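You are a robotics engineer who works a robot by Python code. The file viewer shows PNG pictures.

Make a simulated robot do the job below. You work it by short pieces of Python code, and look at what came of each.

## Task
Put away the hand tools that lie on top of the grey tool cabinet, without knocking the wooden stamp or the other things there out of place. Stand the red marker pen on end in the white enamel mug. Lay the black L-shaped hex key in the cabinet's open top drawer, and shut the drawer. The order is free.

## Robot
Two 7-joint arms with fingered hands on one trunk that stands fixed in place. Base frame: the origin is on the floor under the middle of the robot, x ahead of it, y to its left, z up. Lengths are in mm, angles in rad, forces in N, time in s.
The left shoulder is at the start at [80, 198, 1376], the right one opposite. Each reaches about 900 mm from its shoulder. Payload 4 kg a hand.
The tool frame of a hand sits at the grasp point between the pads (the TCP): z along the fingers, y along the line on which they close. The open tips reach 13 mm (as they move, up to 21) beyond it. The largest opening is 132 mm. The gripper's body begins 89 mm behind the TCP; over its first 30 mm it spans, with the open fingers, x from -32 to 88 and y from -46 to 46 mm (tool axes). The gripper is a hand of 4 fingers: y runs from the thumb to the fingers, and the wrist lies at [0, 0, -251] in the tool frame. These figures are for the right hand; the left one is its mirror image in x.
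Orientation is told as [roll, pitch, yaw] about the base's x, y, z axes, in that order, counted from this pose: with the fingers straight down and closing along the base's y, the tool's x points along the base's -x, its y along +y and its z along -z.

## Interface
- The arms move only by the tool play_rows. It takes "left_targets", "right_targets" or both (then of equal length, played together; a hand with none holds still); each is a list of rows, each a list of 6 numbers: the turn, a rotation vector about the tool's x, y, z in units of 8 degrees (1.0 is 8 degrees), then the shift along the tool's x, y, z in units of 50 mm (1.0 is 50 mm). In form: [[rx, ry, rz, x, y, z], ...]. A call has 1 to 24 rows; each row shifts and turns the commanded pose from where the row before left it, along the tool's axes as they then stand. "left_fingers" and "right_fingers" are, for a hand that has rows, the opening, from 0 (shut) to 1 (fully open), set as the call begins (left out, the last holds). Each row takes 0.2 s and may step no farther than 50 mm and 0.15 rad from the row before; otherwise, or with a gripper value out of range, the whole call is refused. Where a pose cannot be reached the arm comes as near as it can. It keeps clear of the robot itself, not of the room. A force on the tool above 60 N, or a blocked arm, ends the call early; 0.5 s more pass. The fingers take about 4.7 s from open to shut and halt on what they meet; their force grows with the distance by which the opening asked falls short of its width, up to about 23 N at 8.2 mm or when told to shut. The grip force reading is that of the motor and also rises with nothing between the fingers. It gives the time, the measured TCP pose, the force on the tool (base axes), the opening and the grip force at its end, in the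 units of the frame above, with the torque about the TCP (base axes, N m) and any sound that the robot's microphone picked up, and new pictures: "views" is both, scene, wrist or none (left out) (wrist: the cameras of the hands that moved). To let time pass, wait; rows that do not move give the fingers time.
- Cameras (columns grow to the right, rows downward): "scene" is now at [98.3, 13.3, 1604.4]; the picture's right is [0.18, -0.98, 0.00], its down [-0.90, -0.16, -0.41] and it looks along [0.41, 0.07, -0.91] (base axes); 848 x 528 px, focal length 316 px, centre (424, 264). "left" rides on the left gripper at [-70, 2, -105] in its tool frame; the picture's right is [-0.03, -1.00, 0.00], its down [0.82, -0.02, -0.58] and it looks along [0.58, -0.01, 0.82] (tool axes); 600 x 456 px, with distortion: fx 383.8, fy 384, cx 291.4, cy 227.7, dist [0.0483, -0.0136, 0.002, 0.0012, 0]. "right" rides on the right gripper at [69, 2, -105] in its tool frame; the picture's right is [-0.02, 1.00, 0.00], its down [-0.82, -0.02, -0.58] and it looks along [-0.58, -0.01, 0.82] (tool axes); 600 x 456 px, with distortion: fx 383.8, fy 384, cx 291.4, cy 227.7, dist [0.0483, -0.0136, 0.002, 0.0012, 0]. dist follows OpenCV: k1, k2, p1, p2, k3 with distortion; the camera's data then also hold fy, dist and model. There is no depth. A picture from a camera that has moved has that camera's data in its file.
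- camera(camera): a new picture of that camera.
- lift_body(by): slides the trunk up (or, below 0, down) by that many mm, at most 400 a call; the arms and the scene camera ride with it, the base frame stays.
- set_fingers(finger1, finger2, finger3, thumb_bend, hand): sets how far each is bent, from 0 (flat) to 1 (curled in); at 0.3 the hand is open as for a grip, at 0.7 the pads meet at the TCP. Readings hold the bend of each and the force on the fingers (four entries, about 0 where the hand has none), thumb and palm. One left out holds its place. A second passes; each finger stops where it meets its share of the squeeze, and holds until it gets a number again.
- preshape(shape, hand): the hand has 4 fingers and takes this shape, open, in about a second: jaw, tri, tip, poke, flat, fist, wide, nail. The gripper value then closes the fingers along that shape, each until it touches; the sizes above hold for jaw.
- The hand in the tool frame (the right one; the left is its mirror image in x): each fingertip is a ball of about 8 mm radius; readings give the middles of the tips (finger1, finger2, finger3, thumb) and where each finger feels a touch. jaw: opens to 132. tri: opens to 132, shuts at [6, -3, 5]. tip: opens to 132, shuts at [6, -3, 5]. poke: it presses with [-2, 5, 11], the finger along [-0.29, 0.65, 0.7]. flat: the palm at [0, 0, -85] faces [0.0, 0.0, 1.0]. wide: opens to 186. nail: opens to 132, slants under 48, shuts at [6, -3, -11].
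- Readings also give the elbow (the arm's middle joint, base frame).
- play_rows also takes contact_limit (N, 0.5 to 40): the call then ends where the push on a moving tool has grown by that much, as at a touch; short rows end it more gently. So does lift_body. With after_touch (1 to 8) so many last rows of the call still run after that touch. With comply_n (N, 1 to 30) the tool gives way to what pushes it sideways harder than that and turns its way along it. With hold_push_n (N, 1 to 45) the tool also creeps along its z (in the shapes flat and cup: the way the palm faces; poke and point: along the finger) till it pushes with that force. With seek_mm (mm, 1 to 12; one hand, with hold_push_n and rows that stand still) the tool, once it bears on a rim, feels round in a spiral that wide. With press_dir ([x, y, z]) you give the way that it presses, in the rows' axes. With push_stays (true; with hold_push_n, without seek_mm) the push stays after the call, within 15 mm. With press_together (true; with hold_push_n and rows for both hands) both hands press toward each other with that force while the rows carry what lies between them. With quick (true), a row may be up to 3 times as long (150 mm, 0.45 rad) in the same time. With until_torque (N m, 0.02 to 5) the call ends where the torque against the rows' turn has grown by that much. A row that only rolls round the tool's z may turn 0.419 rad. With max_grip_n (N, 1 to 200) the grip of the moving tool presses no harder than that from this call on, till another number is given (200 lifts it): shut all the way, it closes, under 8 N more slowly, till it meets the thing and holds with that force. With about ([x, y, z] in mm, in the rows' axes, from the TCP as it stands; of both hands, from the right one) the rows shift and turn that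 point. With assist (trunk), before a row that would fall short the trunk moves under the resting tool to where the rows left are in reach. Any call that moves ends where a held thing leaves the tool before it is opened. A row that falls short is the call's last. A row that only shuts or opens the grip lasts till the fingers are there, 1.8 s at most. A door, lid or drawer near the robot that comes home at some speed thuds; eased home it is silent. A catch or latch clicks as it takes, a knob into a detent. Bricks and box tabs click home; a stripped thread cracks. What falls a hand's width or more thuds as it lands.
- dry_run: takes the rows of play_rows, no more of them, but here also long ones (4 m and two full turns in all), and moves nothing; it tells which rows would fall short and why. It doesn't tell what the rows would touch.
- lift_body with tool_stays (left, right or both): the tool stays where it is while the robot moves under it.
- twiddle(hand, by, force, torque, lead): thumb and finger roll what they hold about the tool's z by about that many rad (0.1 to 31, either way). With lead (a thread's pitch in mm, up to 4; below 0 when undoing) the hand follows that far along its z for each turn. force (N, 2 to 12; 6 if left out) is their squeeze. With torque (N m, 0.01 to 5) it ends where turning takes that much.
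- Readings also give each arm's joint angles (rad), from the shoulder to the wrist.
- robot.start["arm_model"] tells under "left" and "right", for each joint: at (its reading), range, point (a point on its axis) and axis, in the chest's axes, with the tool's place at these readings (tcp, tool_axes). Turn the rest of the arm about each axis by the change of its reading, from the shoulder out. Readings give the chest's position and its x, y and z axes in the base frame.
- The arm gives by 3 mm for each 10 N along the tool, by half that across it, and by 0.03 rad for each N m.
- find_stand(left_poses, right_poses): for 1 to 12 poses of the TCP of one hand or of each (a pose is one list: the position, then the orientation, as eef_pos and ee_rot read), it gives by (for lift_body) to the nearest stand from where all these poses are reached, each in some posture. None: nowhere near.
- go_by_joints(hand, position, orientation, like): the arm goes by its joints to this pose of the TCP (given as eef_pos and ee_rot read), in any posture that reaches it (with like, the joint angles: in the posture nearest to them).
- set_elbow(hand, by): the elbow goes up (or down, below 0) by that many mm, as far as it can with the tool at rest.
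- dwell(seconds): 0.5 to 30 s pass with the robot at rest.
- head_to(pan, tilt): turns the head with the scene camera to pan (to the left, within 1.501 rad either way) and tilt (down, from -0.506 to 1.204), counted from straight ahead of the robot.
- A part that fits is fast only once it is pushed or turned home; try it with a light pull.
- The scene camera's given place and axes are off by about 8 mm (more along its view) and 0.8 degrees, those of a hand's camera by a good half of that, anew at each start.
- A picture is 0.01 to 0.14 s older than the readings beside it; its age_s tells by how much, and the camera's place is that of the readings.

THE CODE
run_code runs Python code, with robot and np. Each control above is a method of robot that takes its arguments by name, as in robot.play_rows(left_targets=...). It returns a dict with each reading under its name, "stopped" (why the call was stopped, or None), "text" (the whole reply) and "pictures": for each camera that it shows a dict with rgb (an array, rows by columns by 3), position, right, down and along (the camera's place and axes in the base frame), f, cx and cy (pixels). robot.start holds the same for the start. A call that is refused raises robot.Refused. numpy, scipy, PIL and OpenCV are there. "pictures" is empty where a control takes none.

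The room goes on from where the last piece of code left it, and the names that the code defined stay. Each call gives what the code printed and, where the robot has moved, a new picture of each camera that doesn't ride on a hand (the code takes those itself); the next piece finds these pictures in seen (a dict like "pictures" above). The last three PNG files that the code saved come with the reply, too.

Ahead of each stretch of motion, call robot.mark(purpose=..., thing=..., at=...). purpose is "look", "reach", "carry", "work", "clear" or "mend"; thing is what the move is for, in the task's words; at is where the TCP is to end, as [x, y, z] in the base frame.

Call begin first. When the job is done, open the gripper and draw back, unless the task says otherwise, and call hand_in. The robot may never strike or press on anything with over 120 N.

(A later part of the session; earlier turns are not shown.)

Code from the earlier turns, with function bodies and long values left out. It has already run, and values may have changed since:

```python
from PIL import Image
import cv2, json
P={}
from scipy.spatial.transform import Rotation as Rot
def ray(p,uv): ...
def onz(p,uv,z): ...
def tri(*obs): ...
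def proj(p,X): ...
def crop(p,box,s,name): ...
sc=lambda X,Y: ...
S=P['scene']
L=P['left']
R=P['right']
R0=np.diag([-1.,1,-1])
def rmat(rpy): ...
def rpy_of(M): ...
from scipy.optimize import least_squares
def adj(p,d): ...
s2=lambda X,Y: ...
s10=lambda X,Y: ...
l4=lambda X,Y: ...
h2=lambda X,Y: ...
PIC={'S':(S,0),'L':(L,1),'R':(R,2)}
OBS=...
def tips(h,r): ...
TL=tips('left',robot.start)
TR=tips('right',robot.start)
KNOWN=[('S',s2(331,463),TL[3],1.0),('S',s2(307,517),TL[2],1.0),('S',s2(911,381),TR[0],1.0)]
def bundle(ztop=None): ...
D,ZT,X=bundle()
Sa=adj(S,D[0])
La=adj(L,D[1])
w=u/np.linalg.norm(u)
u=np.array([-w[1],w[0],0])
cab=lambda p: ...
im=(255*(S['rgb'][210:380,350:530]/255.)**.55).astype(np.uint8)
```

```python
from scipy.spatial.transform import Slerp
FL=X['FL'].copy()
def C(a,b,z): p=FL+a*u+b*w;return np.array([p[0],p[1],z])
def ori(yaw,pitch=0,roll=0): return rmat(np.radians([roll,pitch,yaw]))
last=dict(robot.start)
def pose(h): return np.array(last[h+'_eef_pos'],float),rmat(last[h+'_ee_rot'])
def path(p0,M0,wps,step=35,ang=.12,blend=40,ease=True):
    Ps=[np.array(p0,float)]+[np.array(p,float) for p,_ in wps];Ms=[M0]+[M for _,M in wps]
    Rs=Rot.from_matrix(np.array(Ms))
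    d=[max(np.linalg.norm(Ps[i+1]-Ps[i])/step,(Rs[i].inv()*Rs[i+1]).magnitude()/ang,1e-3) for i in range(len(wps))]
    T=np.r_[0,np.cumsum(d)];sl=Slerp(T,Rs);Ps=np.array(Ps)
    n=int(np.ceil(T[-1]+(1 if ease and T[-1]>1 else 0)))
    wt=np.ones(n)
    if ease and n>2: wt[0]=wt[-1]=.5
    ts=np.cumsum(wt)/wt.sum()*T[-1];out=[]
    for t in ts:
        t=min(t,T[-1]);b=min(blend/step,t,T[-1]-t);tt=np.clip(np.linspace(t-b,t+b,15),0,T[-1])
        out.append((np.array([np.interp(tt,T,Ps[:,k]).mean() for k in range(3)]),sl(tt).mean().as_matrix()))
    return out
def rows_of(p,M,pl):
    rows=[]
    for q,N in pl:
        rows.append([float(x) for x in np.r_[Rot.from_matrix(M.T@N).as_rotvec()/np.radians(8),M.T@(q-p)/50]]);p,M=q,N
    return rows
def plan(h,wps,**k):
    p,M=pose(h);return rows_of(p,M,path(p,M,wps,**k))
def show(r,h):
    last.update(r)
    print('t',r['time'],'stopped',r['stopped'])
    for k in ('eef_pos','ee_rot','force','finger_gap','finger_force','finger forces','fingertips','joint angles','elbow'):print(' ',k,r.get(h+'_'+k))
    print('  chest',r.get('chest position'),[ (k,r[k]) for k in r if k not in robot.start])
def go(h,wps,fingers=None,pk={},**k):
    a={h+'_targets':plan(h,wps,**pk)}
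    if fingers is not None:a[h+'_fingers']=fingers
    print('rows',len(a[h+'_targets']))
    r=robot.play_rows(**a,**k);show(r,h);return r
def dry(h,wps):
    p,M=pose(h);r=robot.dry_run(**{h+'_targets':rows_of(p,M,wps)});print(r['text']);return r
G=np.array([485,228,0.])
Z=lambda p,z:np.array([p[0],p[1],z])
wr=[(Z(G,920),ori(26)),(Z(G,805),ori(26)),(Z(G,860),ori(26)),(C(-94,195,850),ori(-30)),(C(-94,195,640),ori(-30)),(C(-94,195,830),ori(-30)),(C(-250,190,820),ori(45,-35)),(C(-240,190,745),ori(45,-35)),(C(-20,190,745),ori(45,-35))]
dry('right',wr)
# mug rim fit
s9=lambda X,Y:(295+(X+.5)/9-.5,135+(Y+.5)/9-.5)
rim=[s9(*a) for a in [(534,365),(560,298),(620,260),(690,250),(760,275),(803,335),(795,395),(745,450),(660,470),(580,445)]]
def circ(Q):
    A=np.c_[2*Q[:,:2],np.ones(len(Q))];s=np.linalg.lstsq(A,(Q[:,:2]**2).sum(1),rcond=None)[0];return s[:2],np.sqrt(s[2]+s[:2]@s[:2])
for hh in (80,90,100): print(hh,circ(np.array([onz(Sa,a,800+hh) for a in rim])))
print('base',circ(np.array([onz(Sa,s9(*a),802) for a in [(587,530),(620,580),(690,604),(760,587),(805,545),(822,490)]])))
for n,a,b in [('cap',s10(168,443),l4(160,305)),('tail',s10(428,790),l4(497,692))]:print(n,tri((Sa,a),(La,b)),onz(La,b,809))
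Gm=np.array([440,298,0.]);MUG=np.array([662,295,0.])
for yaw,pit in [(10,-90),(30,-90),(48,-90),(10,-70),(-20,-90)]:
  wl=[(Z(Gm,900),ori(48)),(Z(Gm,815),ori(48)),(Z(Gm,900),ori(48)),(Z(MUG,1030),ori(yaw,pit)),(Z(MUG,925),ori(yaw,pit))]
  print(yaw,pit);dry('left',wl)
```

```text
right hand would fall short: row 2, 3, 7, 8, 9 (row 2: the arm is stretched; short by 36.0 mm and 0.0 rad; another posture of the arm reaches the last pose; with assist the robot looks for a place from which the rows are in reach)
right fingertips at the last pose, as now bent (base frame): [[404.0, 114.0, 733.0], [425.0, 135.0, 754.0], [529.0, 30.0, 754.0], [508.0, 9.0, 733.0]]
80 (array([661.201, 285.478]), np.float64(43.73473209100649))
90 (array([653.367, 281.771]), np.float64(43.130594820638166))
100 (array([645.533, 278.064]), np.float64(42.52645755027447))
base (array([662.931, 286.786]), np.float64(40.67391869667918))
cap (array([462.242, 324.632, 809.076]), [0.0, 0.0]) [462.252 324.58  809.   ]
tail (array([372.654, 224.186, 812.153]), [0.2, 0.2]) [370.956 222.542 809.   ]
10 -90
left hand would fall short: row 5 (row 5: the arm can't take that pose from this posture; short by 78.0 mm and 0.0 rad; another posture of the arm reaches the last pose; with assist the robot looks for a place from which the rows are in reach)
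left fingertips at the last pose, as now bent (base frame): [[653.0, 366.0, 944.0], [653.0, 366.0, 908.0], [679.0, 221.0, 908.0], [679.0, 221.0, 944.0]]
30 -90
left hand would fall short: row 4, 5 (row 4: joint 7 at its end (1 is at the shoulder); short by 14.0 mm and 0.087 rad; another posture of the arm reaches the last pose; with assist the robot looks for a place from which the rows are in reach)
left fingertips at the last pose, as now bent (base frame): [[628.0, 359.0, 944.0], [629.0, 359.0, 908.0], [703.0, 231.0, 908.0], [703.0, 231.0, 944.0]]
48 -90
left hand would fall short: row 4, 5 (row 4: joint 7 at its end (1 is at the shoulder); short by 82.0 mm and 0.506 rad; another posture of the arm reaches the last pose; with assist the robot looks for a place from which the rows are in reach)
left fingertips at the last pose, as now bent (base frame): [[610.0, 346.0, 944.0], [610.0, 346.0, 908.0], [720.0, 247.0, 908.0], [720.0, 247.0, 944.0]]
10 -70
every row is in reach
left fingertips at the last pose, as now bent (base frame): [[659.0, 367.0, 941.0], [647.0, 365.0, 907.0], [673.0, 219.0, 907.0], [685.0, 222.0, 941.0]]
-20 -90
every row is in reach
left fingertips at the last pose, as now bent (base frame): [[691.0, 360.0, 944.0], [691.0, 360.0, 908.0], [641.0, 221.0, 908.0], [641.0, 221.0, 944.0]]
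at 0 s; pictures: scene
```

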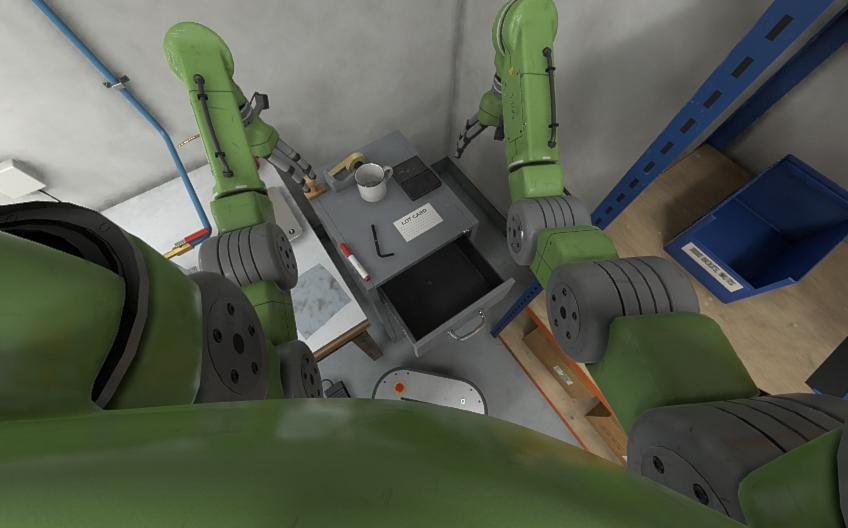

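```python
AM=robot.start['arm_model']
def fk(h,q,dz=0):
    m=AM[h];Rm=np.eye(3);t=np.zeros(3);pts=[]
    for i in range(7):
        a=np.array(m['axis'][i]);a=a/np.linalg.norm(a);p=np.array(m['point'][i])
        pts.append(Rm@p+t)
        Ri=cv2.Rodrigues(a*(q[i]-m['at'][i]))[0]
        t=Rm@(p-Ri@p)+t;Rm=Rm@Ri
    Cx=np.array(last['chest axes']).T;c=np.array(last['chest position'])+[0,0,dz]
    return Cx@(Rm@np.array(m['tcp'])+t)+c,Cx@Rm@np.array(m['tool_axes']).T,np.array(pts)@Cx.T+c
def ik(h,p,M,q0,dz=0,wt=1.):
    rg=np.array(AM[h]['range']);q0=np.clip(q0,rg[:,0]+1e-3,rg[:,1]-1e-3)
    def res(q):
        a,B,_=fk(h,q,dz);return np.r_[a-p,300*Rot.from_matrix(B@M.T).as_rotvec(),wt*(q-q0)]
    s=least_squares(res,q0,bounds=(rg[:,0],rg[:,1]),max_nfev=60);return s.x,np.linalg.norm(s.fun[:6])
def follow(h,wps,dz=0,q=None,pts=False):
    q=np.array(last[h+'_joint angles']) if q is None else q;p,M,_=fk(h,q,dz)
    for wp in wps:
        mx=0;em=0
        for a,B in path(p,M,[wp],ease=False):
            q2,e=ik(h,a,B,q,dz,3.);mx=max(mx,abs(q2-q).max());em=max(em,e);q=q2
        p,M=wp;print(p.round(0),q.round(2),'err',round(em,1),'dq',round(mx,2),*( fk(h,q,dz)[2][2:6].round(0) if pts else []))
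    return q
print(fk('right',last['right_joint angles']))
for dz in (-100,-160):
    print(dz);follow('right',wr,dz,pts=True)
for dz in (0,-100,-160):
  for yaw,pit in [(10,-90),(-20,-90),(0,-75)]:
    print('left',dz,yaw,pit)
    follow('left',[(Z(Gm,815),ori(48)),(Z(Gm,900),ori(48)),(Z(MUG,1020),ori(yaw,pit)),(Z(MUG,915),ori(yaw,pit))],dz,pts=True)
print(robot.find_stand(right_poses=[list(map(float,np.r_[p,rpy_of(M)])) for p,M in wr])['text'])
```

```text
.18 [ 144. -158. 1125.] [ 177. -137.  958.] [263. -83. 977.] [ 414.   12. 1083.]
[419.  16. 640.] [-0.56  0.42 -0.45  1.52  2.58  1.8   2.1 ] err 0.1 dq 0.29 [ 138. -161. 1122.] [ 164. -145.  953.] [244. -95. 909.] [419.  15. 891.]
[419.  16. 830.] [-0.56  0.47 -0.45  2.06  1.84  2.86  1.36] err 9.1 dq 0.22 [ 144. -158. 1125.] [ 177. -137.  958.] [264. -82. 974.] [ 417.   14. 1075.]
[305. -91. 820.] [-0.25 -0.58 -0.09  2.57  2.86  1.68  0.56] err 27.7 dq 0.15 [  -8. -221. 1134.] [ -82. -240.  980.] [  18. -214.  977.] [ 209. -165. 1043.]
[312. -84. 745.] [-0.46 -0.54 -0.21  2.38  2.86  1.29  0.9 ] err 41.4 dq 0.13 [   4. -236. 1130.] [ -75. -276.  983.] [  14. -231.  953.] [ 200. -139.  967.]
[468.  71. 745.] [-0.56  0.08 -0.21  1.89  2.86  1.38  0.95] err 34.2 dq 0.09 [  91. -191. 1107.] [ 103. -184.  936.] [ 190. -130.  918.] [363. -22. 956.]
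-160
[485. 228. 920.] [-0.81  1.21 -0.43  1.28  1.87  2.84  0.66] err 15.5 dq 0.22 [ 189.  -84. 1156.] [ 287.   20. 1061.] [ 359.   95. 1075.] [ 485.  228. 1171.]
[485. 228. 805.] [-0.81  1.07 -0.38  1.1   2.34  2.23  1.13] err 0.0 dq 0.18 [ 182.  -91. 1134.] [ 274.    6. 1027.] [ 345.   81. 1013.] [ 485.  228. 1056.]
[485. 228. 860.] [-0.81  1.12 -0.39  1.2   2.16  2.49  0.95] err 0.0 dq 0.13 [ 184.  -89. 1141.] [ 279.   12. 1039.] [ 351.   87. 1039.] [ 485.  228. 1111.]
[419.  16. 850.] [-0.56  0.47 -0.45  2.19  1.84  2.86  1.36] err 67.9 dq 0.2 [ 145. -158. 1065.] [ 177. -137.  898.] [262. -84. 927.] [ 403.    5. 1050.]
[419.  16. 640.] [-0.56  0.39 -0.44  1.73  2.43  2.09  1.95] err 42.5 dq 0.26 [ 135. -164. 1060.] [ 159. -148.  890.] [245. -94. 866.] [419.  15. 891.]
[419.  16. 830.] [-0.56  0.47 -0.45  2.16  1.84  2.86  1.36] err 53.4 dq 0.22 [ 144. -158. 1065.] [ 177. -137.  898.] [262. -83. 923.] [ 407.    8. 1041.]
[305. -91. 820.] [-0.11 -0.7   0.19  2.57  2.86  1.93  0.36] err 45.9 dq 0.2 [ -27. -210. 1086.] [ -76. -215.  922.] [  26. -204.  936.] [ 208. -184. 1033.]
[312. -84. 745.] [-0.31 -0.51 -0.21  2.57  2.86  1.61  0.64] err 28.6 dq 0.14 [   3. -223. 1068.] [ -76. -248.  917.] [  23. -217.  910.] [ 213. -156.  968.]
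[468.  71. 745.] [-0.53  0.09 -0.21  2.04  2.82  1.6   0.85] err 19.9 dq 0.09 [  94. -190. 1048.] [ 109. -181.  877.] [ 199. -129.  878.] [366. -31. 951.]
left 0 10 -90
[440. 298. 815.] [ 0.27 -0.37  1.01  0.92  0.61 -1.9   2.74] err 0.0 dq 0.11 [  22.  181. 1218.] [ 147.  216. 1105.] [ 240.  242. 1068.] [ 440.  298. 1066.]
[440. 298. 900.] [ 0.27 -0.48  1.26  0.96  0.76 -2.18  2.9 ] err 0.0 dq 0.09 [   6.  176. 1226.] [ 145.  215. 1133.] [ 243.  243. 1114.] [ 440.  298. 1151.]
[ 662.  295. 1020.] [ 0.16 -0.18  0.34  1.43 -0.5  -0.03  2.08] err 0.3 dq 0.25 [  50.  192. 1210.] [ 113.  202. 1050.] [ 210.  218. 1016.] [ 414.  252. 1020.]
[662. 295. 915.] [ 0.16 -0.03  0.22  1.05 -0.06  0.38  1.43] err 0.7 dq 0.63 [  75.  196. 1207.] [ 142.  207. 1049.] [221. 220. 983.] [415. 251. 915.]
left 0 -20 -90
[440. 298. 815.] [ 0.27 -0.37  1.01  0.92  0.61 -1.9   2.74] err 0.0 dq 0.11 [  22.  181. 1218.] [ 147.  216. 1105.] [ 240.  242. 1068.] [ 440.  298. 1066.]
[440. 298. 900.] [ 0.27 -0.48  1.26  0.96  0.76 -2.18  2.9 ] err 0.0 dq 0.09 [   6.  176. 1226.] [ 145.  215. 1133.] [ 243.  243. 1114.] [ 440.  298. 1151.]
[ 662.  295. 1020.] [ 0.49 -0.01  0.34  1.23  1.84 -0.98  0.25] err 0.0 dq 0.23 [  79.  196. 1207.] [ 157.  238. 1060.] [ 243.  283. 1022.] [ 426.  381. 1020.]
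[662. 295. 915.] [ 0.49  0.22  0.08  0.89  2.17 -1.05 -0.21] err 0.0 dq 0.16 [ 113.  214. 1211.] [ 187.  254. 1061.] [256. 290. 992.] [426. 381. 915.]
left 0 0 -75
[440. 298. 815.] [ 0.27 -0.37  1.01  0.92  0.61 -1.9   2.74] err 0.0 dq 0.11 [  22.  181. 1218.] [ 147.  216. 1105.] [ 240.  242. 1068.] [ 440.  298. 1066.]
[440. 298. 900.] [ 0.27 -0.48  1.26  0.96  0.76 -2.18  2.9 ] err 0.0 dq 0.09 [   6.  176. 1226.] [ 145.  215. 1133.] [ 243.  243. 1114.] [ 440.  298. 1151.]
[ 662.  295. 1020.] [ 0.28 -0.27  0.63  1.39  0.73 -0.6   1.14] err 0.1 dq 0.26 [  36.  184. 1213.] [ 125.  210. 1068.] [ 223.  238. 1049.] [ 419.  295. 1085.]
[662. 295. 915.] [ 0.28 -0.08  0.26  1.28  1.13 -0.37  0.57] err 0.1 dq 0.24 [  68.  193. 1207.] [ 132.  212. 1049.] [ 221.  238. 1002.] [419. 295. 980.]
left -100 10 -90
[440. 298. 815.] [ 0.27 -0.5   1.34  0.93  0.78 -2.21  2.92] err 0.0 dq 0.11 [   2.  175. 1128.] [ 145.  215. 1042.] [ 244.  243. 1026.] [ 440.  298. 1066.]
[440. 298. 900.] [ 0.29 -0.59  1.66  0.82  0.9  -2.38  3.  ] err 10.3 dq 0.15 [ -10.  170. 1135.] [ 148.  217. 1086.] [ 248.  247. 1081.] [ 437.  303. 1145.]
[ 662.  295. 1020.] [ 0.16 -0.42  0.84  1.39  0.01 -0.28  1.7 ] err 0.1 dq 0.19 [  13.  186. 1121.] [114. 202. 983.] [216. 219. 971.] [ 415.  251. 1020.]
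[662. 295. 915.] [ 0.16 -0.35  0.72  1.13  0.12  0.09  1.41] err 0.5 dq 0.37 [  24.  188. 1117.] [117. 203. 973.] [210. 218. 930.] [414. 252. 915.]
left -100 -20 -90
[440. 298. 815.] [ 0.27 -0.5   1.34  0.93  0.78 -2.21  2.92] err 0.0 dq 0.11 [   2.  175. 1128.] [ 145.  215. 1042.] [ 244.  243. 1026.] [ 440.  298. 1066.]
[440. 298. 900.] [ 0.29 -0.59  1.66  0.82  0.9  -2.38  3.  ] err 10.3 dq 0.15 [ -10.  170. 1135.] [ 148.  217. 1086.] [ 248.  247. 1081.] [ 437.  303. 1145.]
[ 662.  295. 1020.] [ 0.49 -0.15  0.65  1.32  1.62 -1.01  0.61] err 0.0 dq 0.2 [  58.  185. 1109.] [157. 238. 979.] [248. 287. 968.] [ 426.  381. 1020.]
[662. 295. 915.] [ 0.49 -0.04  0.42  1.15  1.87 -0.98  0.2 ] err 0.0 dq 0.14 [  74.  194. 1107.] [158. 238. 964.] [243. 284. 924.] [426. 381. 915.]
left -100 0 -75
[440. 298. 815.] [ 0.27 -0.5   1.34  0.93  0.78 -2.21  2.92] err 0.0 dq 0.11 [   2.  175. 1128.] [ 145.  215. 1042.] [ 244.  243. 1026.] [ 440.  298. 1066.]
[440. 298. 900.] [ 0.29 -0.59  1.66  0.82  0.9  -2.38  3.  ] err 10.3 dq 0.15 [ -10.  170. 1135.] [ 148.  217. 1086.] [ 248.  247. 1081.] [ 437.  303. 1145.]
[ 662.  295. 1020.] [ 0.28 -0.37  0.94  1.42  0.64 -0.85  1.4 ] err 0.0 dq 0.2 [  21.  180. 1118.] [137. 213. 996.] [ 237.  242. 1002.] [ 419.  295. 1085.]
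[662. 295. 915.] [ 0.28 -0.31  0.7   1.32  0.75 -0.57  1.09] err 0.0 dq 0.12 [  31.  183. 1115.] [124. 210. 973.] [222. 238. 951.] [419. 295. 980.]
left -160 10 -90
[440. 298. 815.] [ 0.27 -0.58  1.61  0.82  0.87 -2.34  3.  ] err 0.0 dq 0.12 [  -8.  172. 1074.] [ 148.  216. 1018.] [ 248.  244. 1010.] [ 440.  298. 1066.]
[440. 298. 900.] [ 0.33 -0.58  1.66  0.93  1.   -2.49  3.  ] err 46.4 dq 0.06 [  -8.  167. 1075.] [ 149.  220. 1026.] [ 247.  253. 1035.] [ 425.  314. 1122.]
[ 662.  295. 1020.] [ 0.16 -0.36  0.81  1.56  0.1  -0.51  1.73] err 27.8 dq 0.19 [  22.  188. 1057.] [127. 205. 922.] [229. 221. 931.] [ 415.  251. 1020.]
[662. 295. 915.] [ 0.16 -0.32  0.61  1.42 -0.04 -0.17  1.7 ] err 0.0 dq 0.11 [  29.  189. 1055.] [111. 202. 905.] [212. 218. 884.] [415. 251. 915.]
left -160 -20 -90
[440. 298. 815.] [ 0.27 -0.58  1.61  0.82  0.87 -2.34  3.  ] err 0.0 dq 0.12 [  -8.  172. 1074.] [ 148.  216. 1018.] [ 248.  244. 1010.] [ 440.  298. 1066.]
[440. 298. 900.] [ 0.33 -0.58  1.66  0.93  1.   -2.49  3.  ] err 46.4 dq 0.06 [  -8.  167. 1075.] [ 149.  220. 1026.] [ 247.  253. 1035.] [ 425.  314. 1122.]
[ 662.  295. 1020.] [ 0.49 -0.11  0.65  1.46  1.5  -1.08  0.85] err 25.5 dq 0.2 [  64.  188. 1048.] [169. 244. 923.] [260. 293. 932.] [ 426.  381. 1020.]
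[662. 295. 915.] [ 0.49 -0.07  0.45  1.34  1.7  -0.99  0.47] err 0.0 dq 0.13 [  70.  192. 1047.] [155. 237. 905.] [245. 285. 884.] [426. 381. 915.]
left -160 0 -75
[440. 298. 815.] [ 0.27 -0.58  1.61  0.82  0.87 -2.34  3.  ] err 0.0 dq 0.12 [  -8.  172. 1074.] [ 148.  216. 1018.] [ 248.  244. 1010.] [ 440.  298. 1066.]
[440. 298. 900.] [ 0.33 -0.58  1.66  0.93  1.   -2.49  3.  ] err 46.4 dq 0.06 [  -8.  167. 1075.] [ 149.  220. 1026.] [ 247.  253. 1035.] [ 425.  314. 1122.]
[ 662.  295. 1020.] [ 0.28 -0.28  0.92  1.55  0.63 -1.07  1.57] err 26.9 dq 0.17 [  36.  184. 1053.] [159. 220. 940.] [256. 248. 966.] [ 419.  295. 1085.]
[662. 295. 915.] [ 0.28 -0.29  0.71  1.48  0.65 -0.76  1.32] err 0.0 dq 0.1 [  34.  183. 1054.] [131. 212. 915.] [231. 241. 913.] [419. 295. 980.]
by: None
at 0 s; pictures: scene
```

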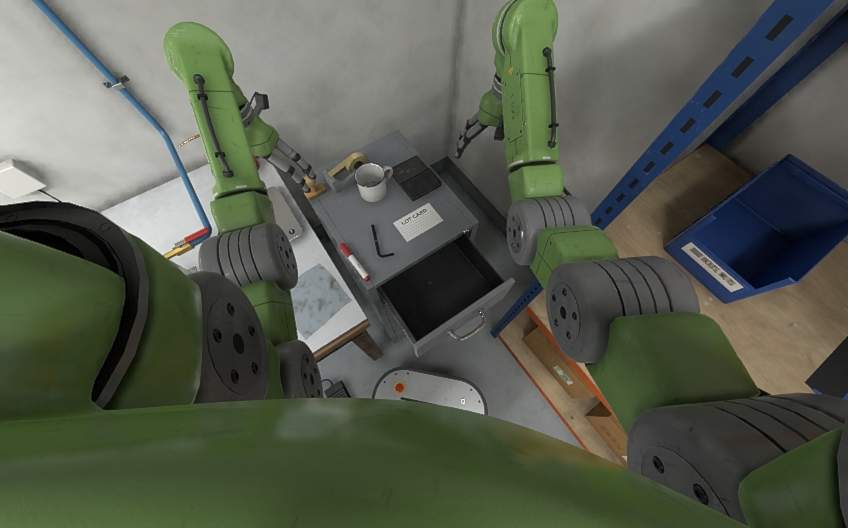

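```python
def dry(h,wps,full=False):
    p,M=pose(h);r=robot.dry_run(**{h+'_targets':rows_of(p,M,wps)});print(r['text'] if full else r['text'].split('\n')[0][:200]);return r
for ww,yaw in [(130,-40),(190,-40),(190,0),(130,26)]:
    wl=[(Z(G,920),ori(26)),(Z(G,805),ori(26)),(Z(G,850),ori(26)),(C(-94,ww,840),ori(yaw)),(C(-94,ww,700),ori(yaw)),(C(-94,ww,635),ori(yaw)),(C(-94,ww,850),ori(yaw)),(Z(Gm,900),ori(48))]
    print(ww,yaw);dry('left',wl);follow('left',wl[:6],pts=True)
for h in ('right','left'):
 for ww in (190,260):
  for yaw,pit,rol in [(45,0,0),(45,-15,0),(45,-25,0),(-45,0,20),(-45,0,35)]:
    M=ori(yaw,pit,rol);print(h,ww,yaw,pit,rol,M[:,2],end=' ')
    dry(h,[(C(-250,ww,830),M),(C(-250,ww,745),M),(C(-200,ww,745),M),(C(-20,ww,745),M)])
```

```text
130 -40
every row is in reach
[485. 228. 920.] [ 0.08 -0.34  1.26  0.86  0.79 -2.23  2.74] err 0.0 dq 0.08 [  25.  193. 1216.] [ 180.  205. 1143.] [ 283.  213. 1128.] [ 485.  228. 1171.]
[485. 228. 805.] [ 0.08 -0.21  0.92  0.81  0.58 -1.84  2.53] err 0.0 dq 0.1 [  46.  194. 1210.] [ 183.  205. 1107.] [ 278.  212. 1066.] [ 485.  228. 1056.]
[485. 228. 850.] [ 0.08 -0.27  1.05  0.84  0.66 -1.99  2.61] err 0.0 dq 0.08 [  35.  193. 1213.] [ 179.  205. 1120.] [ 278.  212. 1089.] [ 485.  228. 1101.]
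[373.  62. 840.] [-0.43 -0.59  1.07  1.17  0.68 -2.03  1.98] err 0.0 dq 0.07 [  -5.  236. 1235.] [  95.  190. 1103.] [ 186.  148. 1075.] [ 373.   62. 1091.]
[373.  62. 700.] [-0.43 -0.32  0.69  0.93  0.45 -1.53  1.75] err 0.0 dq 0.13 [  32.  219. 1215.] [ 116.  180. 1071.] [ 192.  145. 1009.] [373.  62. 951.]
[373.  62. 635.] [-0.43 -0.12  0.46  0.74  0.35 -1.27  1.66] err 0.0 dq 0.14 [  62.  205. 1208.] [ 144.  167. 1062.] [207. 138. 984.] [373.  62. 886.]
190 -40
every row is in reach
[485. 228. 920.] [ 0.08 -0.34  1.26  0.86  0.79 -2.23  2.74] err 0.0 dq 0.08 [  25.  193. 1216.] [ 180.  205. 1143.] [ 283.  213. 1128.] [ 485.  228. 1171.]
[485. 228. 805.] [ 0.08 -0.21  0.92  0.81  0.58 -1.84  2.53] err 0.0 dq 0.1 [  46.  194. 1210.] [ 183.  205. 1107.] [ 278.  212. 1066.] [ 485.  228. 1056.]
[485. 228. 850.] [ 0.08 -0.27  1.05  0.84  0.66 -1.99  2.61] err 0.0 dq 0.08 [  35.  193. 1213.] [ 179.  205. 1120.] [ 278.  212. 1089.] [ 485.  228. 1101.]
[416.  19. 840.] [-0.49 -0.35  1.01  0.98  0.67 -2.01  2.03] err 0.0 dq 0.06 [  29.  224. 1217.] [ 144.  163. 1106.] [ 233.  116. 1077.] [ 416.   19. 1091.]
[416.  19. 700.] [-0.49 -0.08  0.59  0.75  0.44 -1.5   1.8 ] err 0.0 dq 0.14 [  68.  203. 1207.] [ 168.  150. 1078.] [ 241.  112. 1014.] [416.  19. 951.]
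[416.  19. 635.] [-0.49  0.18  0.3   0.54  0.33 -1.2   1.69] err 0.0 dq 0.16 [ 106.  183. 1209.] [ 203.  132. 1077.] [259. 102. 995.] [416.  19. 886.]
190 0
every row is in reach
[485. 228. 920.] [ 0.08 -0.34  1.26  0.86  0.79 -2.23  2.74] err 0.0 dq 0.08 [  25.  193. 1216.] [ 180.  205. 1143.] [ 283.  213. 1128.] [ 485.  228. 1171.]
[485. 228. 805.] [ 0.08 -0.21  0.92  0.81  0.58 -1.84  2.53] err 0.0 dq 0.1 [  46.  194. 1210.] [ 183.  205. 1107.] [ 278.  212. 1066.] [ 485.  228. 1056.]
[485. 228. 850.] [ 0.08 -0.27  1.05  0.84  0.66 -1.99  2.61] err 0.0 dq 0.08 [  35.  193. 1213.] [ 179.  205. 1120.] [ 278.  212. 1089.] [ 485.  228. 1101.]
[416.  19. 840.] [-0.49 -0.38  1.09  0.91  0.65 -1.97  2.71] err 0.0 dq 0.08 [  25.  226. 1219.] [ 145.  163. 1114.] [ 232.  116. 1083.] [ 416.   19. 1091.]
[416.  19. 700.] [-0.49 -0.1   0.65  0.69  0.43 -1.48  2.49] err 0.0 dq 0.13 [  66.  205. 1208.] [ 171.  149. 1084.] [ 242.  111. 1018.] [416.  19. 951.]
[416.  19. 635.] [-0.49  0.17  0.34  0.5   0.32 -1.18  2.38] err 0.0 dq 0.18 [ 105.  184. 1209.] [ 205.  131. 1080.] [261. 101. 997.] [416.  19. 886.]
130 26
every row is in reach
[485. 228. 920.] [ 0.08 -0.34  1.26  0.86  0.79 -2.23  2.74] err 0.0 dq 0.08 [  25.  193. 1216.] [ 180.  205. 1143.] [ 283.  213. 1128.] [ 485.  228. 1171.]
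[485. 228. 805.] [ 0.08 -0.21  0.92  0.81  0.58 -1.84  2.53] err 0.0 dq 0.1 [  46.  194. 1210.] [ 183.  205. 1107.] [ 278.  212. 1066.] [ 485.  228. 1056.]
[485. 228. 850.] [ 0.08 -0.27  1.05  0.84  0.66 -1.99  2.61] err 0.0 dq 0.08 [  35.  193. 1213.] [ 179.  205. 1120.] [ 278.  212. 1089.] [ 485.  228. 1101.]
[373.  62. 840.] [-0.43 -0.79  1.55  0.7   0.55 -1.76  3.  ] err 0.2 dq 0.35 [ -28.  247. 1256.] [ 101.  187. 1160.] [ 186.  148. 1113.] [ 373.   62. 1091.]
[373.  62. 700.] [-0.43 -0.43  1.07  0.51  0.38 -1.36  2.84] err 0.0 dq 0.13 [  17.  226. 1222.] [ 134.  172. 1109.] [ 201.  141. 1036.] [373.  62. 951.]
[373.  62. 635.] [-0.43 -0.18  0.76  0.39  0.31 -1.13  2.77] err 0.0 dq 0.17 [  53.  210. 1210.] [ 164.  158. 1089.] [ 218.  133. 1004.] [373.  62. 886.]
right 190 45 0 0 [ 0.  0. -1.] every row is in reach
right 190 45 -15 0 [ 0.183  0.183 -0.966] every row is in reach
right 190 45 -25 0 [ 0.299  0.299 -0.906] right hand would fall short: row 1, 2, 3, 4 (row 1: joint 5 at its end (1 is at the shoulder); short by 23.0 mm and 0.052 rad; another posture of the arm reaches the last pose; with assist the robot l
right 190 -45 0 20 [ 0.242  0.242 -0.94 ] right hand would fall short: row 2, 3 (row 2: joint 5 at its end (1 is at the shoulder); short by 56.0 mm and 0.0 rad; another posture of the arm reaches the last pose; with assist the robot looks for
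right 190 -45 0 35 [ 0.406  0.406 -0.819] right hand would fall short: row 1, 2, 3, 4 (row 1: joint 3, 5 at its end (1 is at the shoulder); short by 90.0 mm and 0.227 rad; another posture of the arm reaches the last pose; with assist the robo
right 260 45 0 0 [ 0.  0. -1.] every row is in reach
right 260 45 -15 0 [ 0.183  0.183 -0.966] every row is in reach
right 260 45 -25 0 [ 0.299  0.299 -0.906] right hand would fall short: row 1, 2, 3, 4 (row 1: joint 5 at its end (1 is at the shoulder); short by 29.0 mm and 0.07 rad; another posture of the arm reaches the last pose; with assist the robot lo
right 260 -45 0 20 [ 0.242  0.242 -0.94 ] right hand would fall short: row 2, 3, 4 (row 2: joint 5 at its end (1 is at the shoulder); short by 69.0 mm and 0.0 rad; another posture of the arm reaches the last pose; with assist the robot looks 
right 260 -45 0 35 [ 0.406  0.406 -0.819] right hand would fall short: row 1, 2, 3, 4 (row 1: joint 5 at its end (1 is at the shoulder); short by 89.0 mm and 0.244 rad; another posture of the arm reaches the last pose; with assist the robot l
left 190 45 0 0 [ 0.  0. -1.] left hand would fall short: row 1, 2, 3, 4 (row 1: joint 3, 7 at its end (1 is at the shoulder); short by 238.0 mm and 0.314 rad; another posture of the arm reaches the last pose; with assist the robo
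left 190 45 -15 0 [ 0.183  0.183 -0.966] left hand would fall short: row 1, 2, 3, 4 (row 1: joint 3, 7 at its end (1 is at the shoulder); short by 243.0 mm and 0.349 rad; another posture of the arm reaches the last pose; with assist the robo
left 190 45 -25 0 [ 0.299  0.299 -0.906] left hand would fall short: row 1, 2, 3, 4 (row 1: joint 2, 3, 7 at its end (1 is at the shoulder); short by 249.0 mm and 0.384 rad; another posture of the arm reaches the last pose; with assist the r
left 190 -45 0 20 [ 0.242  0.242 -0.94 ] every row is in reach
left 190 -45 0 35 [ 0.406  0.406 -0.819] every row is in reach
left 260 45 0 0 [ 0.  0. -1.] left hand would fall short: row 1, 2, 3, 4 (row 1: joint 3, 7 at its end (1 is at the shoulder); short by 268.0 mm and 0.332 rad; another posture of the arm reaches the last pose; with assist the robo
left 260 45 -15 0 [ 0.183  0.183 -0.966] left hand would fall short: row 1, 2, 3, 4 (row 1: joint 3, 7 at its end (1 is at the shoulder); short by 272.0 mm and 0.367 rad; another posture of the arm reaches the last pose; with assist the robo
left 260 45 -25 0 [ 0.299  0.299 -0.906] left hand would fall short: row 1, 2, 3, 4 (row 1: joint 3, 7 at its end (1 is at the shoulder); short by 275.0 mm and 0.401 rad; another posture of the arm reaches the last pose; with assist the robo
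left 260 -45 0 20 [ 0.242  0.242 -0.94 ] left hand would fall short: row 1, 2, 3, 4 (row 1: the arm would meet the other arm; short by 185.0 mm and 0.244 rad; another posture of the arm reaches the last pose; with assist the robot looks for 
left 260 -45 0 35 [ 0.406  0.406 -0.819] left hand would fall short: row 1, 2, 3, 4 (row 1: the arm would meet the other arm; short by 214.0 mm and 0.332 rad; another posture of the arm reaches the last pose; with assist the robot looks for
at 0 s; pictures: scene
```

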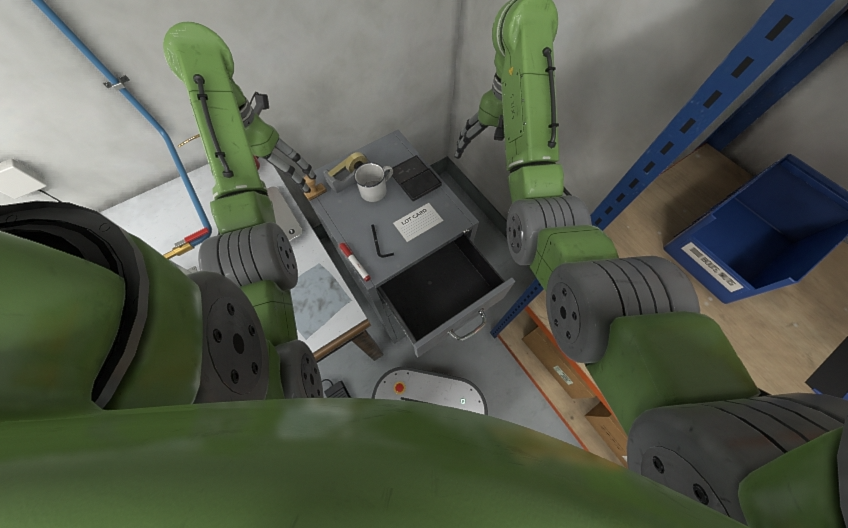

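```python
robot.mark(purpose='reach',thing='black L-shaped hex key',at=[482,228,806])
r=robot.preshape(shape='nail',hand='left');show(r,'left')
r=go('left',[(np.array([480,229,890.]),ori(26))],fingers=20/132,pk=dict(step=18),views='wrist')
print(r['text'])
r=robot.camera(camera='left');L1=r['pictures']['left'];print(r['text'])
Image.fromarray(L1['rgb']).resize((1200,912),Image.LANCZOS).save('l.png')
```

```text
t 0.9 stopped None
  eef_pos [481.3, 417.7, 1057.9]
  ee_rot [0.0, 0.002, -0.001]
  force [0.6, -0.5, -0.4]
  finger_gap 131.8
  finger_force 0.1
  finger forces [0.0, 0.0, 0.0, 0.1, 0.1, 0.0]
  fingertips [[-17.8, 74.0, 5.3], [18.3, 73.8, 4.3], [17.9, -74.0, 5.5], [-17.9, -74.3, 5.2]]
  joint angles [0.501, -0.052, 1.429, 0.642, 1.161, -2.712, 2.231]
  elbow [221.3, 274.2, 1210.5]
  chest [4.4, 0.9, 1374.6] []
rows 16
t 5.2 stopped None
  eef_pos [477.1, 226.5, 890.8]
  ee_rot [0.0, 0.0, 0.456]
  force [-0.7, 0.3, 0.6]
  finger_gap 20.3
  finger_force 0.0
  finger forces [0.0, 0.1, 0.0, 0.0, 0.0, 0.1]
  fingertips [[-18.5, 18.4, -10.4], [18.0, 18.4, -11.0], [17.6, -17.5, -10.6], [-17.8, -18.4, -10.2]]
  joint angles [0.072, -0.387, 1.264, 0.824, 0.714, -2.098, 2.67]
  elbow [168.3, 202.3, 1137.8]
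  chest [4.3, 0.5, 1375.1] [("left joints allow a turn about the tool's z of", [5.934, -0.349])]
time: 5.2
left_eef_pos: [477.1, 226.5, 890.8]
left_ee_rot: [0.0, 0.0, 0.456]
left_force: [-0.7, 0.3, 0.6]
left_moment: [-0.01, -0.04, 0.02]
left_finger_gap: 20.3
left_finger_force: 0.0
left_shape: nail
left_bend: [0.7, 0.7, 0.7, 0.53]
left_finger forces: [0.0, 0.1, 0.0, 0.0, 0.0, 0.1]
left_fingertips: [[-18.5, 18.4, -10.4], [18.0, 18.4, -11.0], [17.6, -17.5, -10.6], [-17.8, -18.4, -10.2]]
left_joint angles: [0.072, -0.387, 1.264, 0.824, 0.714, -2.098, 2.67]
left_elbow: [168.3, 202.3, 1137.8]
right_eef_pos: [635.0, -36.8, 1056.4]
right_ee_rot: [-0.002, 0.002, 0.002]
right_force: [0.2, 0.1, -0.8]
right_moment: [-0.05, -0.01, -0.01]
right_finger_gap: 131.9
right_finger_force: 0.0
right_shape: jaw
right_bend: [0.3, 0.3, 0.3, 0.3]
right_finger forces: [0.0, 0.0, 0.1, 0.1, 0.0, 0.0]
right_fingertips: [[18.2, 74.0, 5.5], [-18.4, 73.4, 5.4], [-18.6, -73.8, 5.0], [17.9, -73.9, 5.3]]
right_joint angles: [-0.283, 1.03, -0.23, 1.267, 1.824, 2.883, 0.538]
right_elbow: [358.6, -114.6, 1195.9]
left joints allow a turn about the tool's z of: [5.934, -0.349]
trunk travel left (down, up): [-785.0, 55.0]
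chest position: [4.3, 0.5, 1375.1]
chest axes: [[1.0, 0.0, -0.0028], [0.0, 1.0, -0.0006], [0.0028, 0.0006, 1.0]]
head pan, tilt: [0.18, 1.141]
taken
at 5 s; pictures: scene, l.png
```

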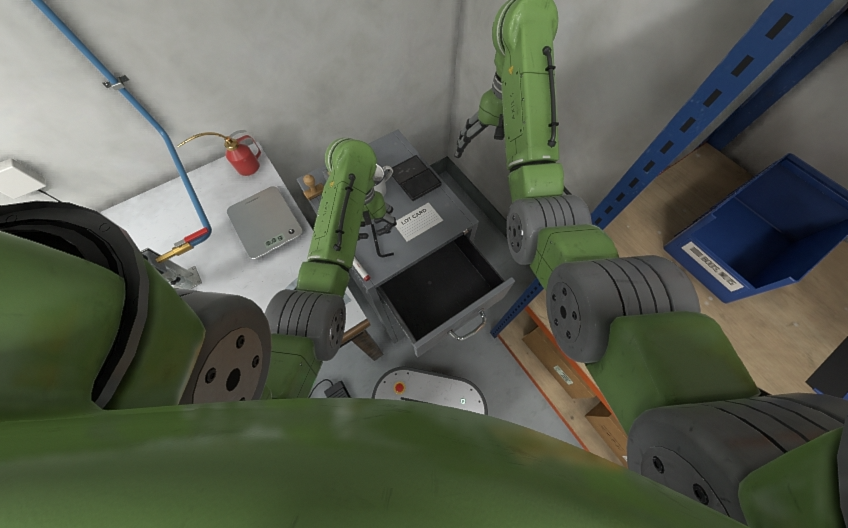

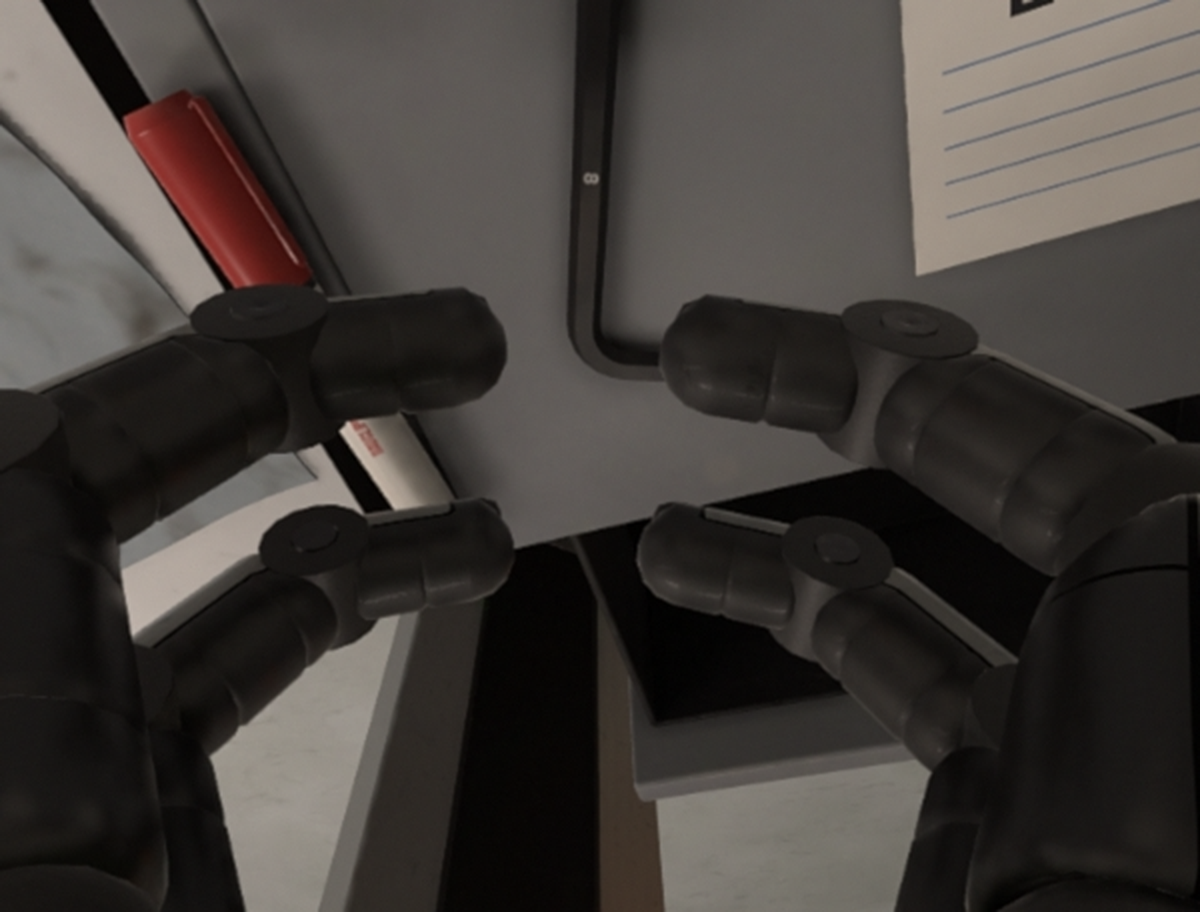

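```python
PIC['L1']=(L1,1)
OBS['hexdot']=(8,OBS['hexdot'][1]+[('L1',h2(591,178))])
OBS['hexc']=(4,OBS['hexc'][1]+[('L1',h2(594,353))])
OBS['hexs']=(4,OBS['hexs'][1])
OBS['cardB']=(0,[('S',s10(820,425)),('L1',h2(917,275))])
OBS['capend']=(10,[('S',s10(168,443)),('L',l4(160,305)),('L1',h2(157,104))])
OBS['dFLin']=(None,[('S',sc(572,938)),('L1',h2(635,783))])
D,ZT,X=bundle()
Sa=adj(S,D[0]);La=adj(L,D[1]);L1a=adj(L1,D[1])
p,M=pose('left');T=lambda x:(M.T@(x-p)).round(1)
for pic in (L1,L1a):
  print('key',[T(onz(pic,h2(*a),ZT+4)) for a in [(597,2),(590,178),(585,300),(640,365)]])
  print('marker',[T(onz(pic,h2(*a),ZT+10)) for a in [(157,104),(268,285),(425,495),(453,495)]])
  def onx(uv,x):
    o,d=ray(pic,uv);o=M.T@(o-p);d=M.T@d;return (o+d*(x-o[0])/d[0]).round(1)
  print('tips',onx(h2(507,345),-18),onx(h2(660,352),-18),onx(h2(514,550),18),onx(h2(637,553),18))
  print('DIP',onx(h2(260,308),-27),onx(h2(910,323),-27),onx(h2(314,538),9),onx(h2(838,548),9),'PIP',onx(h2(105,685),8),onx(h2(1040,705),8))
  print('low',onx(h2(470,290),-18),onx(h2(490,499),18))
```

```text
cost 31.27331406305612 39 ztop 801.5083846938237 2.4238210768136743
[[-0.003 -0.002 -0.01  -4.704  3.573 -0.414]
 [-0.005 -0.002  0.002 -1.789  1.313  2.252]
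 [-0.    -0.002  0.001 -0.481  0.184  0.14 ]]
hexc [450.3 210.1 805.2] [1.7 1.5 2.5]
hexs [462.6 172.2 806.1] [1.8 1.7 2.6]
hexdot [492.2 232.7 809.6] [1.5 1.4 2.5]
FL [348.3 219.3 801.5] [2.  1.8 2.5]
logo [404.8 256.7 819. ] [1.9 1.7 2.6]
cardT [655.3 109.  801.5] [2.3 1.9 2.5]
cardR [601.1  55.3 801.5] [2.1 1.9 2.5]
spot [658.9  52.2 801.6] [2.3 1.9 2.5]
FR [615.9 -49.  801.4] [2.2 2.1 2.5]
table [281.  210.3 751.7] [2.3 2.  3.6]
cloth [416.3 392.5 752. ] [2.1 1.9 3.6]
cloth2 [322.9 265.2 748.6] [2.2 2.  3.6]
cloth3 [196.6 354.8 751.8] [2.7 2.4 3.8]
roomcorner [1524.2  142.1   76.4] [86.9 12.3 95.2]
cardB [507.3 144.9 801.6] [1.6 1.6 2.5]
capend [462.2 323.7 811.5] [1.6 1.5 2.4]
dFLin [233.1  71.3 774.5] [2.5 2.2 3. ]
key [array([-54.2,  -2.9,  85.3]), array([-18.4,  -2.6,  85.3]), array([12.8, -2.3, 85.3]), array([ 31.8, -18.2,  85.3])]
marker [array([-32.5,  92.5,  79.3]), array([ 8.6, 77.5, 79.3]), array([74.8, 44.4, 79.3]), array([74.6, 36. , 79.3])]
tips [-18.   10.1  -1.6] [-18.  -12.6  -2.6] [18.   9.5 -6.8] [ 18.  -11.4  -6.8]
DIP [-27.   41.2 -10.6] [-27.  -44.2 -10.1] [  9.   39.3 -14.8] [  9.  -41.4 -14.4] PIP [  8.   55.8 -42.9] [  8.  -57.9 -43.1]
low [-18.   17.9  18.1] [18.  15.   6.9]
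key [array([-50.9,  -1.1,  85.3]), array([-15.1,  -0.7,  85.3]), array([16. , -0.3, 85.3]), array([ 35. , -16.1,  85.3])]
marker [array([-29.5,  93.9,  79.3]), array([11.5, 79.2, 79.3]), array([77.9, 46.5, 79.3]), array([77.6, 38. , 79.3])]
tips [-18.   11.4  -6.5] [-18.  -10.   -7.5] [18.  11.2 -9.3] [18.  -9.  -9.5]
DIP [-27.   40.4 -15.7] [-27.  -39.3 -15.7] [  9.   39.8 -17.3] [  9.  -37.9 -17.1] PIP [  8.   55.8 -44.3] [  8.  -53.8 -44.7]
low [-18.   18.8  12. ] [18.  16.4  3.8]
at 5 s; pictures: none, as the robot has not moved
```

```python
p,M=pose('left');GK=p+M@np.array([-7,-1,0])
r=go('left',[(Z(GK,850),ori(26)),(Z(GK,807),ori(26))],pk=dict(step=20))
r=robot.play_rows(left_targets=[[0]*6]*5,hold_push_n=3,views='wrist');show(r,'left')
L2=r['pictures']['left'];Image.fromarray(L2['rgb']).resize((1200,912),Image.LANCZOS).save('l.png')
```

```text
rows 6
t 6.8 stopped None
  eef_pos [486.0, 229.4, 805.8]
  ee_rot [0.0, 0.002, 0.456]
  force [-0.5, -0.4, -0.1]
  finger_gap 20.3
  finger_force 0.1
  finger forces [0.1, 0.0, 0.0, 0.0, 0.0, 0.0]
  fingertips [[-18.5, 18.4, -10.4], [18.0, 18.4, -11.0], [17.6, -17.5, -10.6], [-17.8, -18.4, -10.2]]
  joint angles [0.079, -0.244, 1.009, 0.738, 0.567, -1.815, 2.519]
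  elbow [180.9, 204.6, 1116.1]
  chest [4.6, 0.6, 1375.1] [("left joints allow a turn about the tool's z of", [5.585, -0.524])]
t 8.1 stopped None
  eef_pos [486.2, 230.3, 799.1]
  ee_rot [0.0, 0.0, 0.454]
  force [-0.9, 0.0, 0.0]
  finger_gap 20.3
  finger_force 0.0
  finger forces [0.0, 0.0, 0.0, 0.1, 0.0, 0.0]
  fingertips [[-18.5, 18.4, -10.4], [18.0, 18.4, -11.0], [17.6, -17.5, -10.6], [-17.8, -18.4, -10.2]]
  joint angles [0.079, -0.236, 0.991, 0.733, 0.557, -1.792, 2.506]
  elbow [180.2, 206.3, 1115.9]
  chest [4.4, 0.5, 1375.1] [('left_mean force', [0.28, -0.18, 0.25]), ('right_mean force', [0.07, 0.13, 0.16]), ("left joints allow a turn about the tool's z of", [5.585, -0.524])]
at 8 s; pictures: scene, l.png
```

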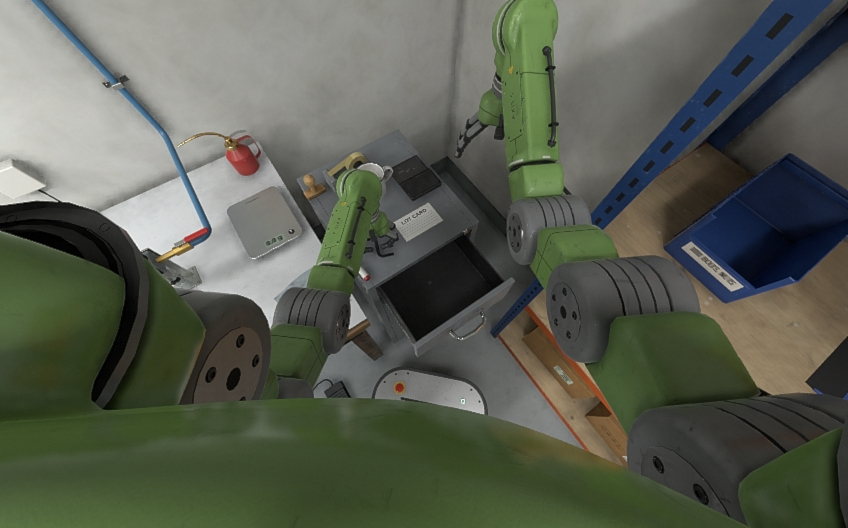

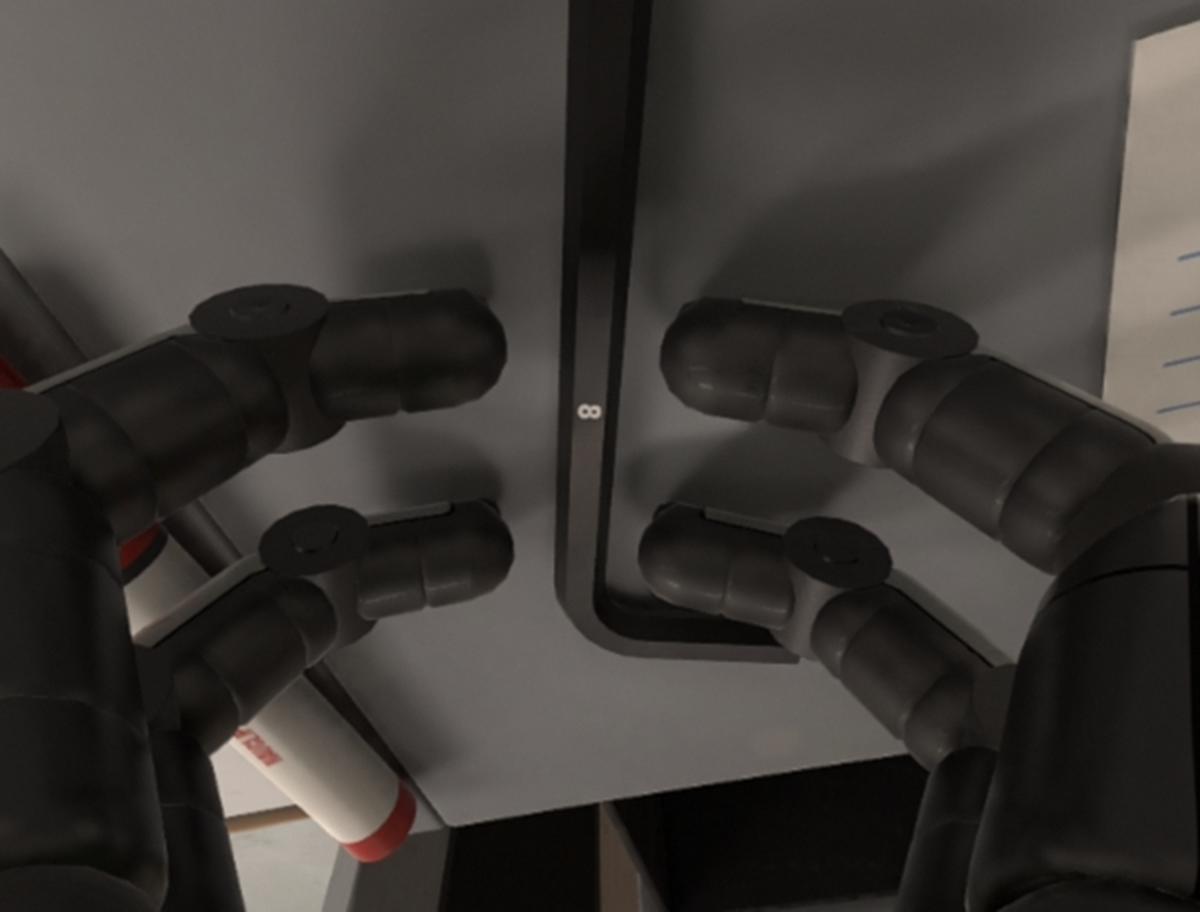

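```python
r=robot.play_rows(left_targets=[[0]*6]*5,hold_push_n=3);show(r,'left')
if r['left_force'][2]>1.5:
    r=robot.play_rows(left_targets=[[0]*6]*6,left_fingers=0,max_grip_n=6,hold_push_n=3);show(r,'left')
r=robot.camera(camera='left');L3=r['pictures']['left'];Image.fromarray(L3['rgb']).resize((1200,912),Image.LANCZOS).save('l.png')
```

```text
t 9.4 stopped None
  eef_pos [485.6, 229.8, 796.1]
  ee_rot [-0.002, -0.002, 0.456]
  force [-1.6, -0.2, 4.5]
  finger_gap 20.4
  finger_force 0.0
  finger forces [1.1, 1.3, 0.9, 0.0, 1.0, 0.1]
  fingertips [[-18.5, 18.4, -10.4], [18.0, 18.4, -11.0], [17.6, -17.5, -10.6], [-17.8, -18.4, -10.2]]
  joint angles [0.079, -0.227, 0.979, 0.726, 0.552, -1.78, 2.501]
  elbow [182.6, 204.7, 1114.0]
  chest [3.2, -0.3, 1374.0] [('left_mean force', [-0.15, 0.03, 1.71]), ('left_touch', [[-17.9, 16.8, -2.9], [18.9, 16.9, -3.4], [18.8, -17.0, -3.2], [-17.3, -17.9, -2.6]]), ('right_mean force', [-0.2, 0.02, -0.09]), ("left joints allow a turn about the tool's z of", [5.585, -0.524])]
t 11.6 stopped None
  eef_pos [485.5, 229.8, 796.0]
  ee_rot [-0.002, -0.002, 0.456]
  force [-1.5, 0.0, 2.9]
  finger_gap 5.7
  finger_force 5.0
  finger forces [3.0, 4.6, 4.1, 0.1, 2.3, 0.0]
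  fingertips [[-17.9, 8.6, -9.9], [18.3, 10.4, -11.1], [17.2, -10.3, -10.7], [-18.2, -11.1, -11.7]]
  joint angles [0.079, -0.227, 0.981, 0.726, 0.552, -1.78, 2.503]
  elbow [182.6, 204.7, 1114.0]
  chest [3.4, -0.0, 1374.0] [('left_mean force', [0.09, 0.53, 2.84]), ('left_touch', [[-18.1, 2.7, -8.3], [18.9, 4.1, -7.7], [17.6, -4.3, -8.3], [-20.3, -4.8, -7.6]]), ('right_mean force', [0.02, 0.11, 0.15]), ("left joints allow a turn about the tool's z of", [5.585, -0.524])]
at 12 s; pictures: scene, l.png
```

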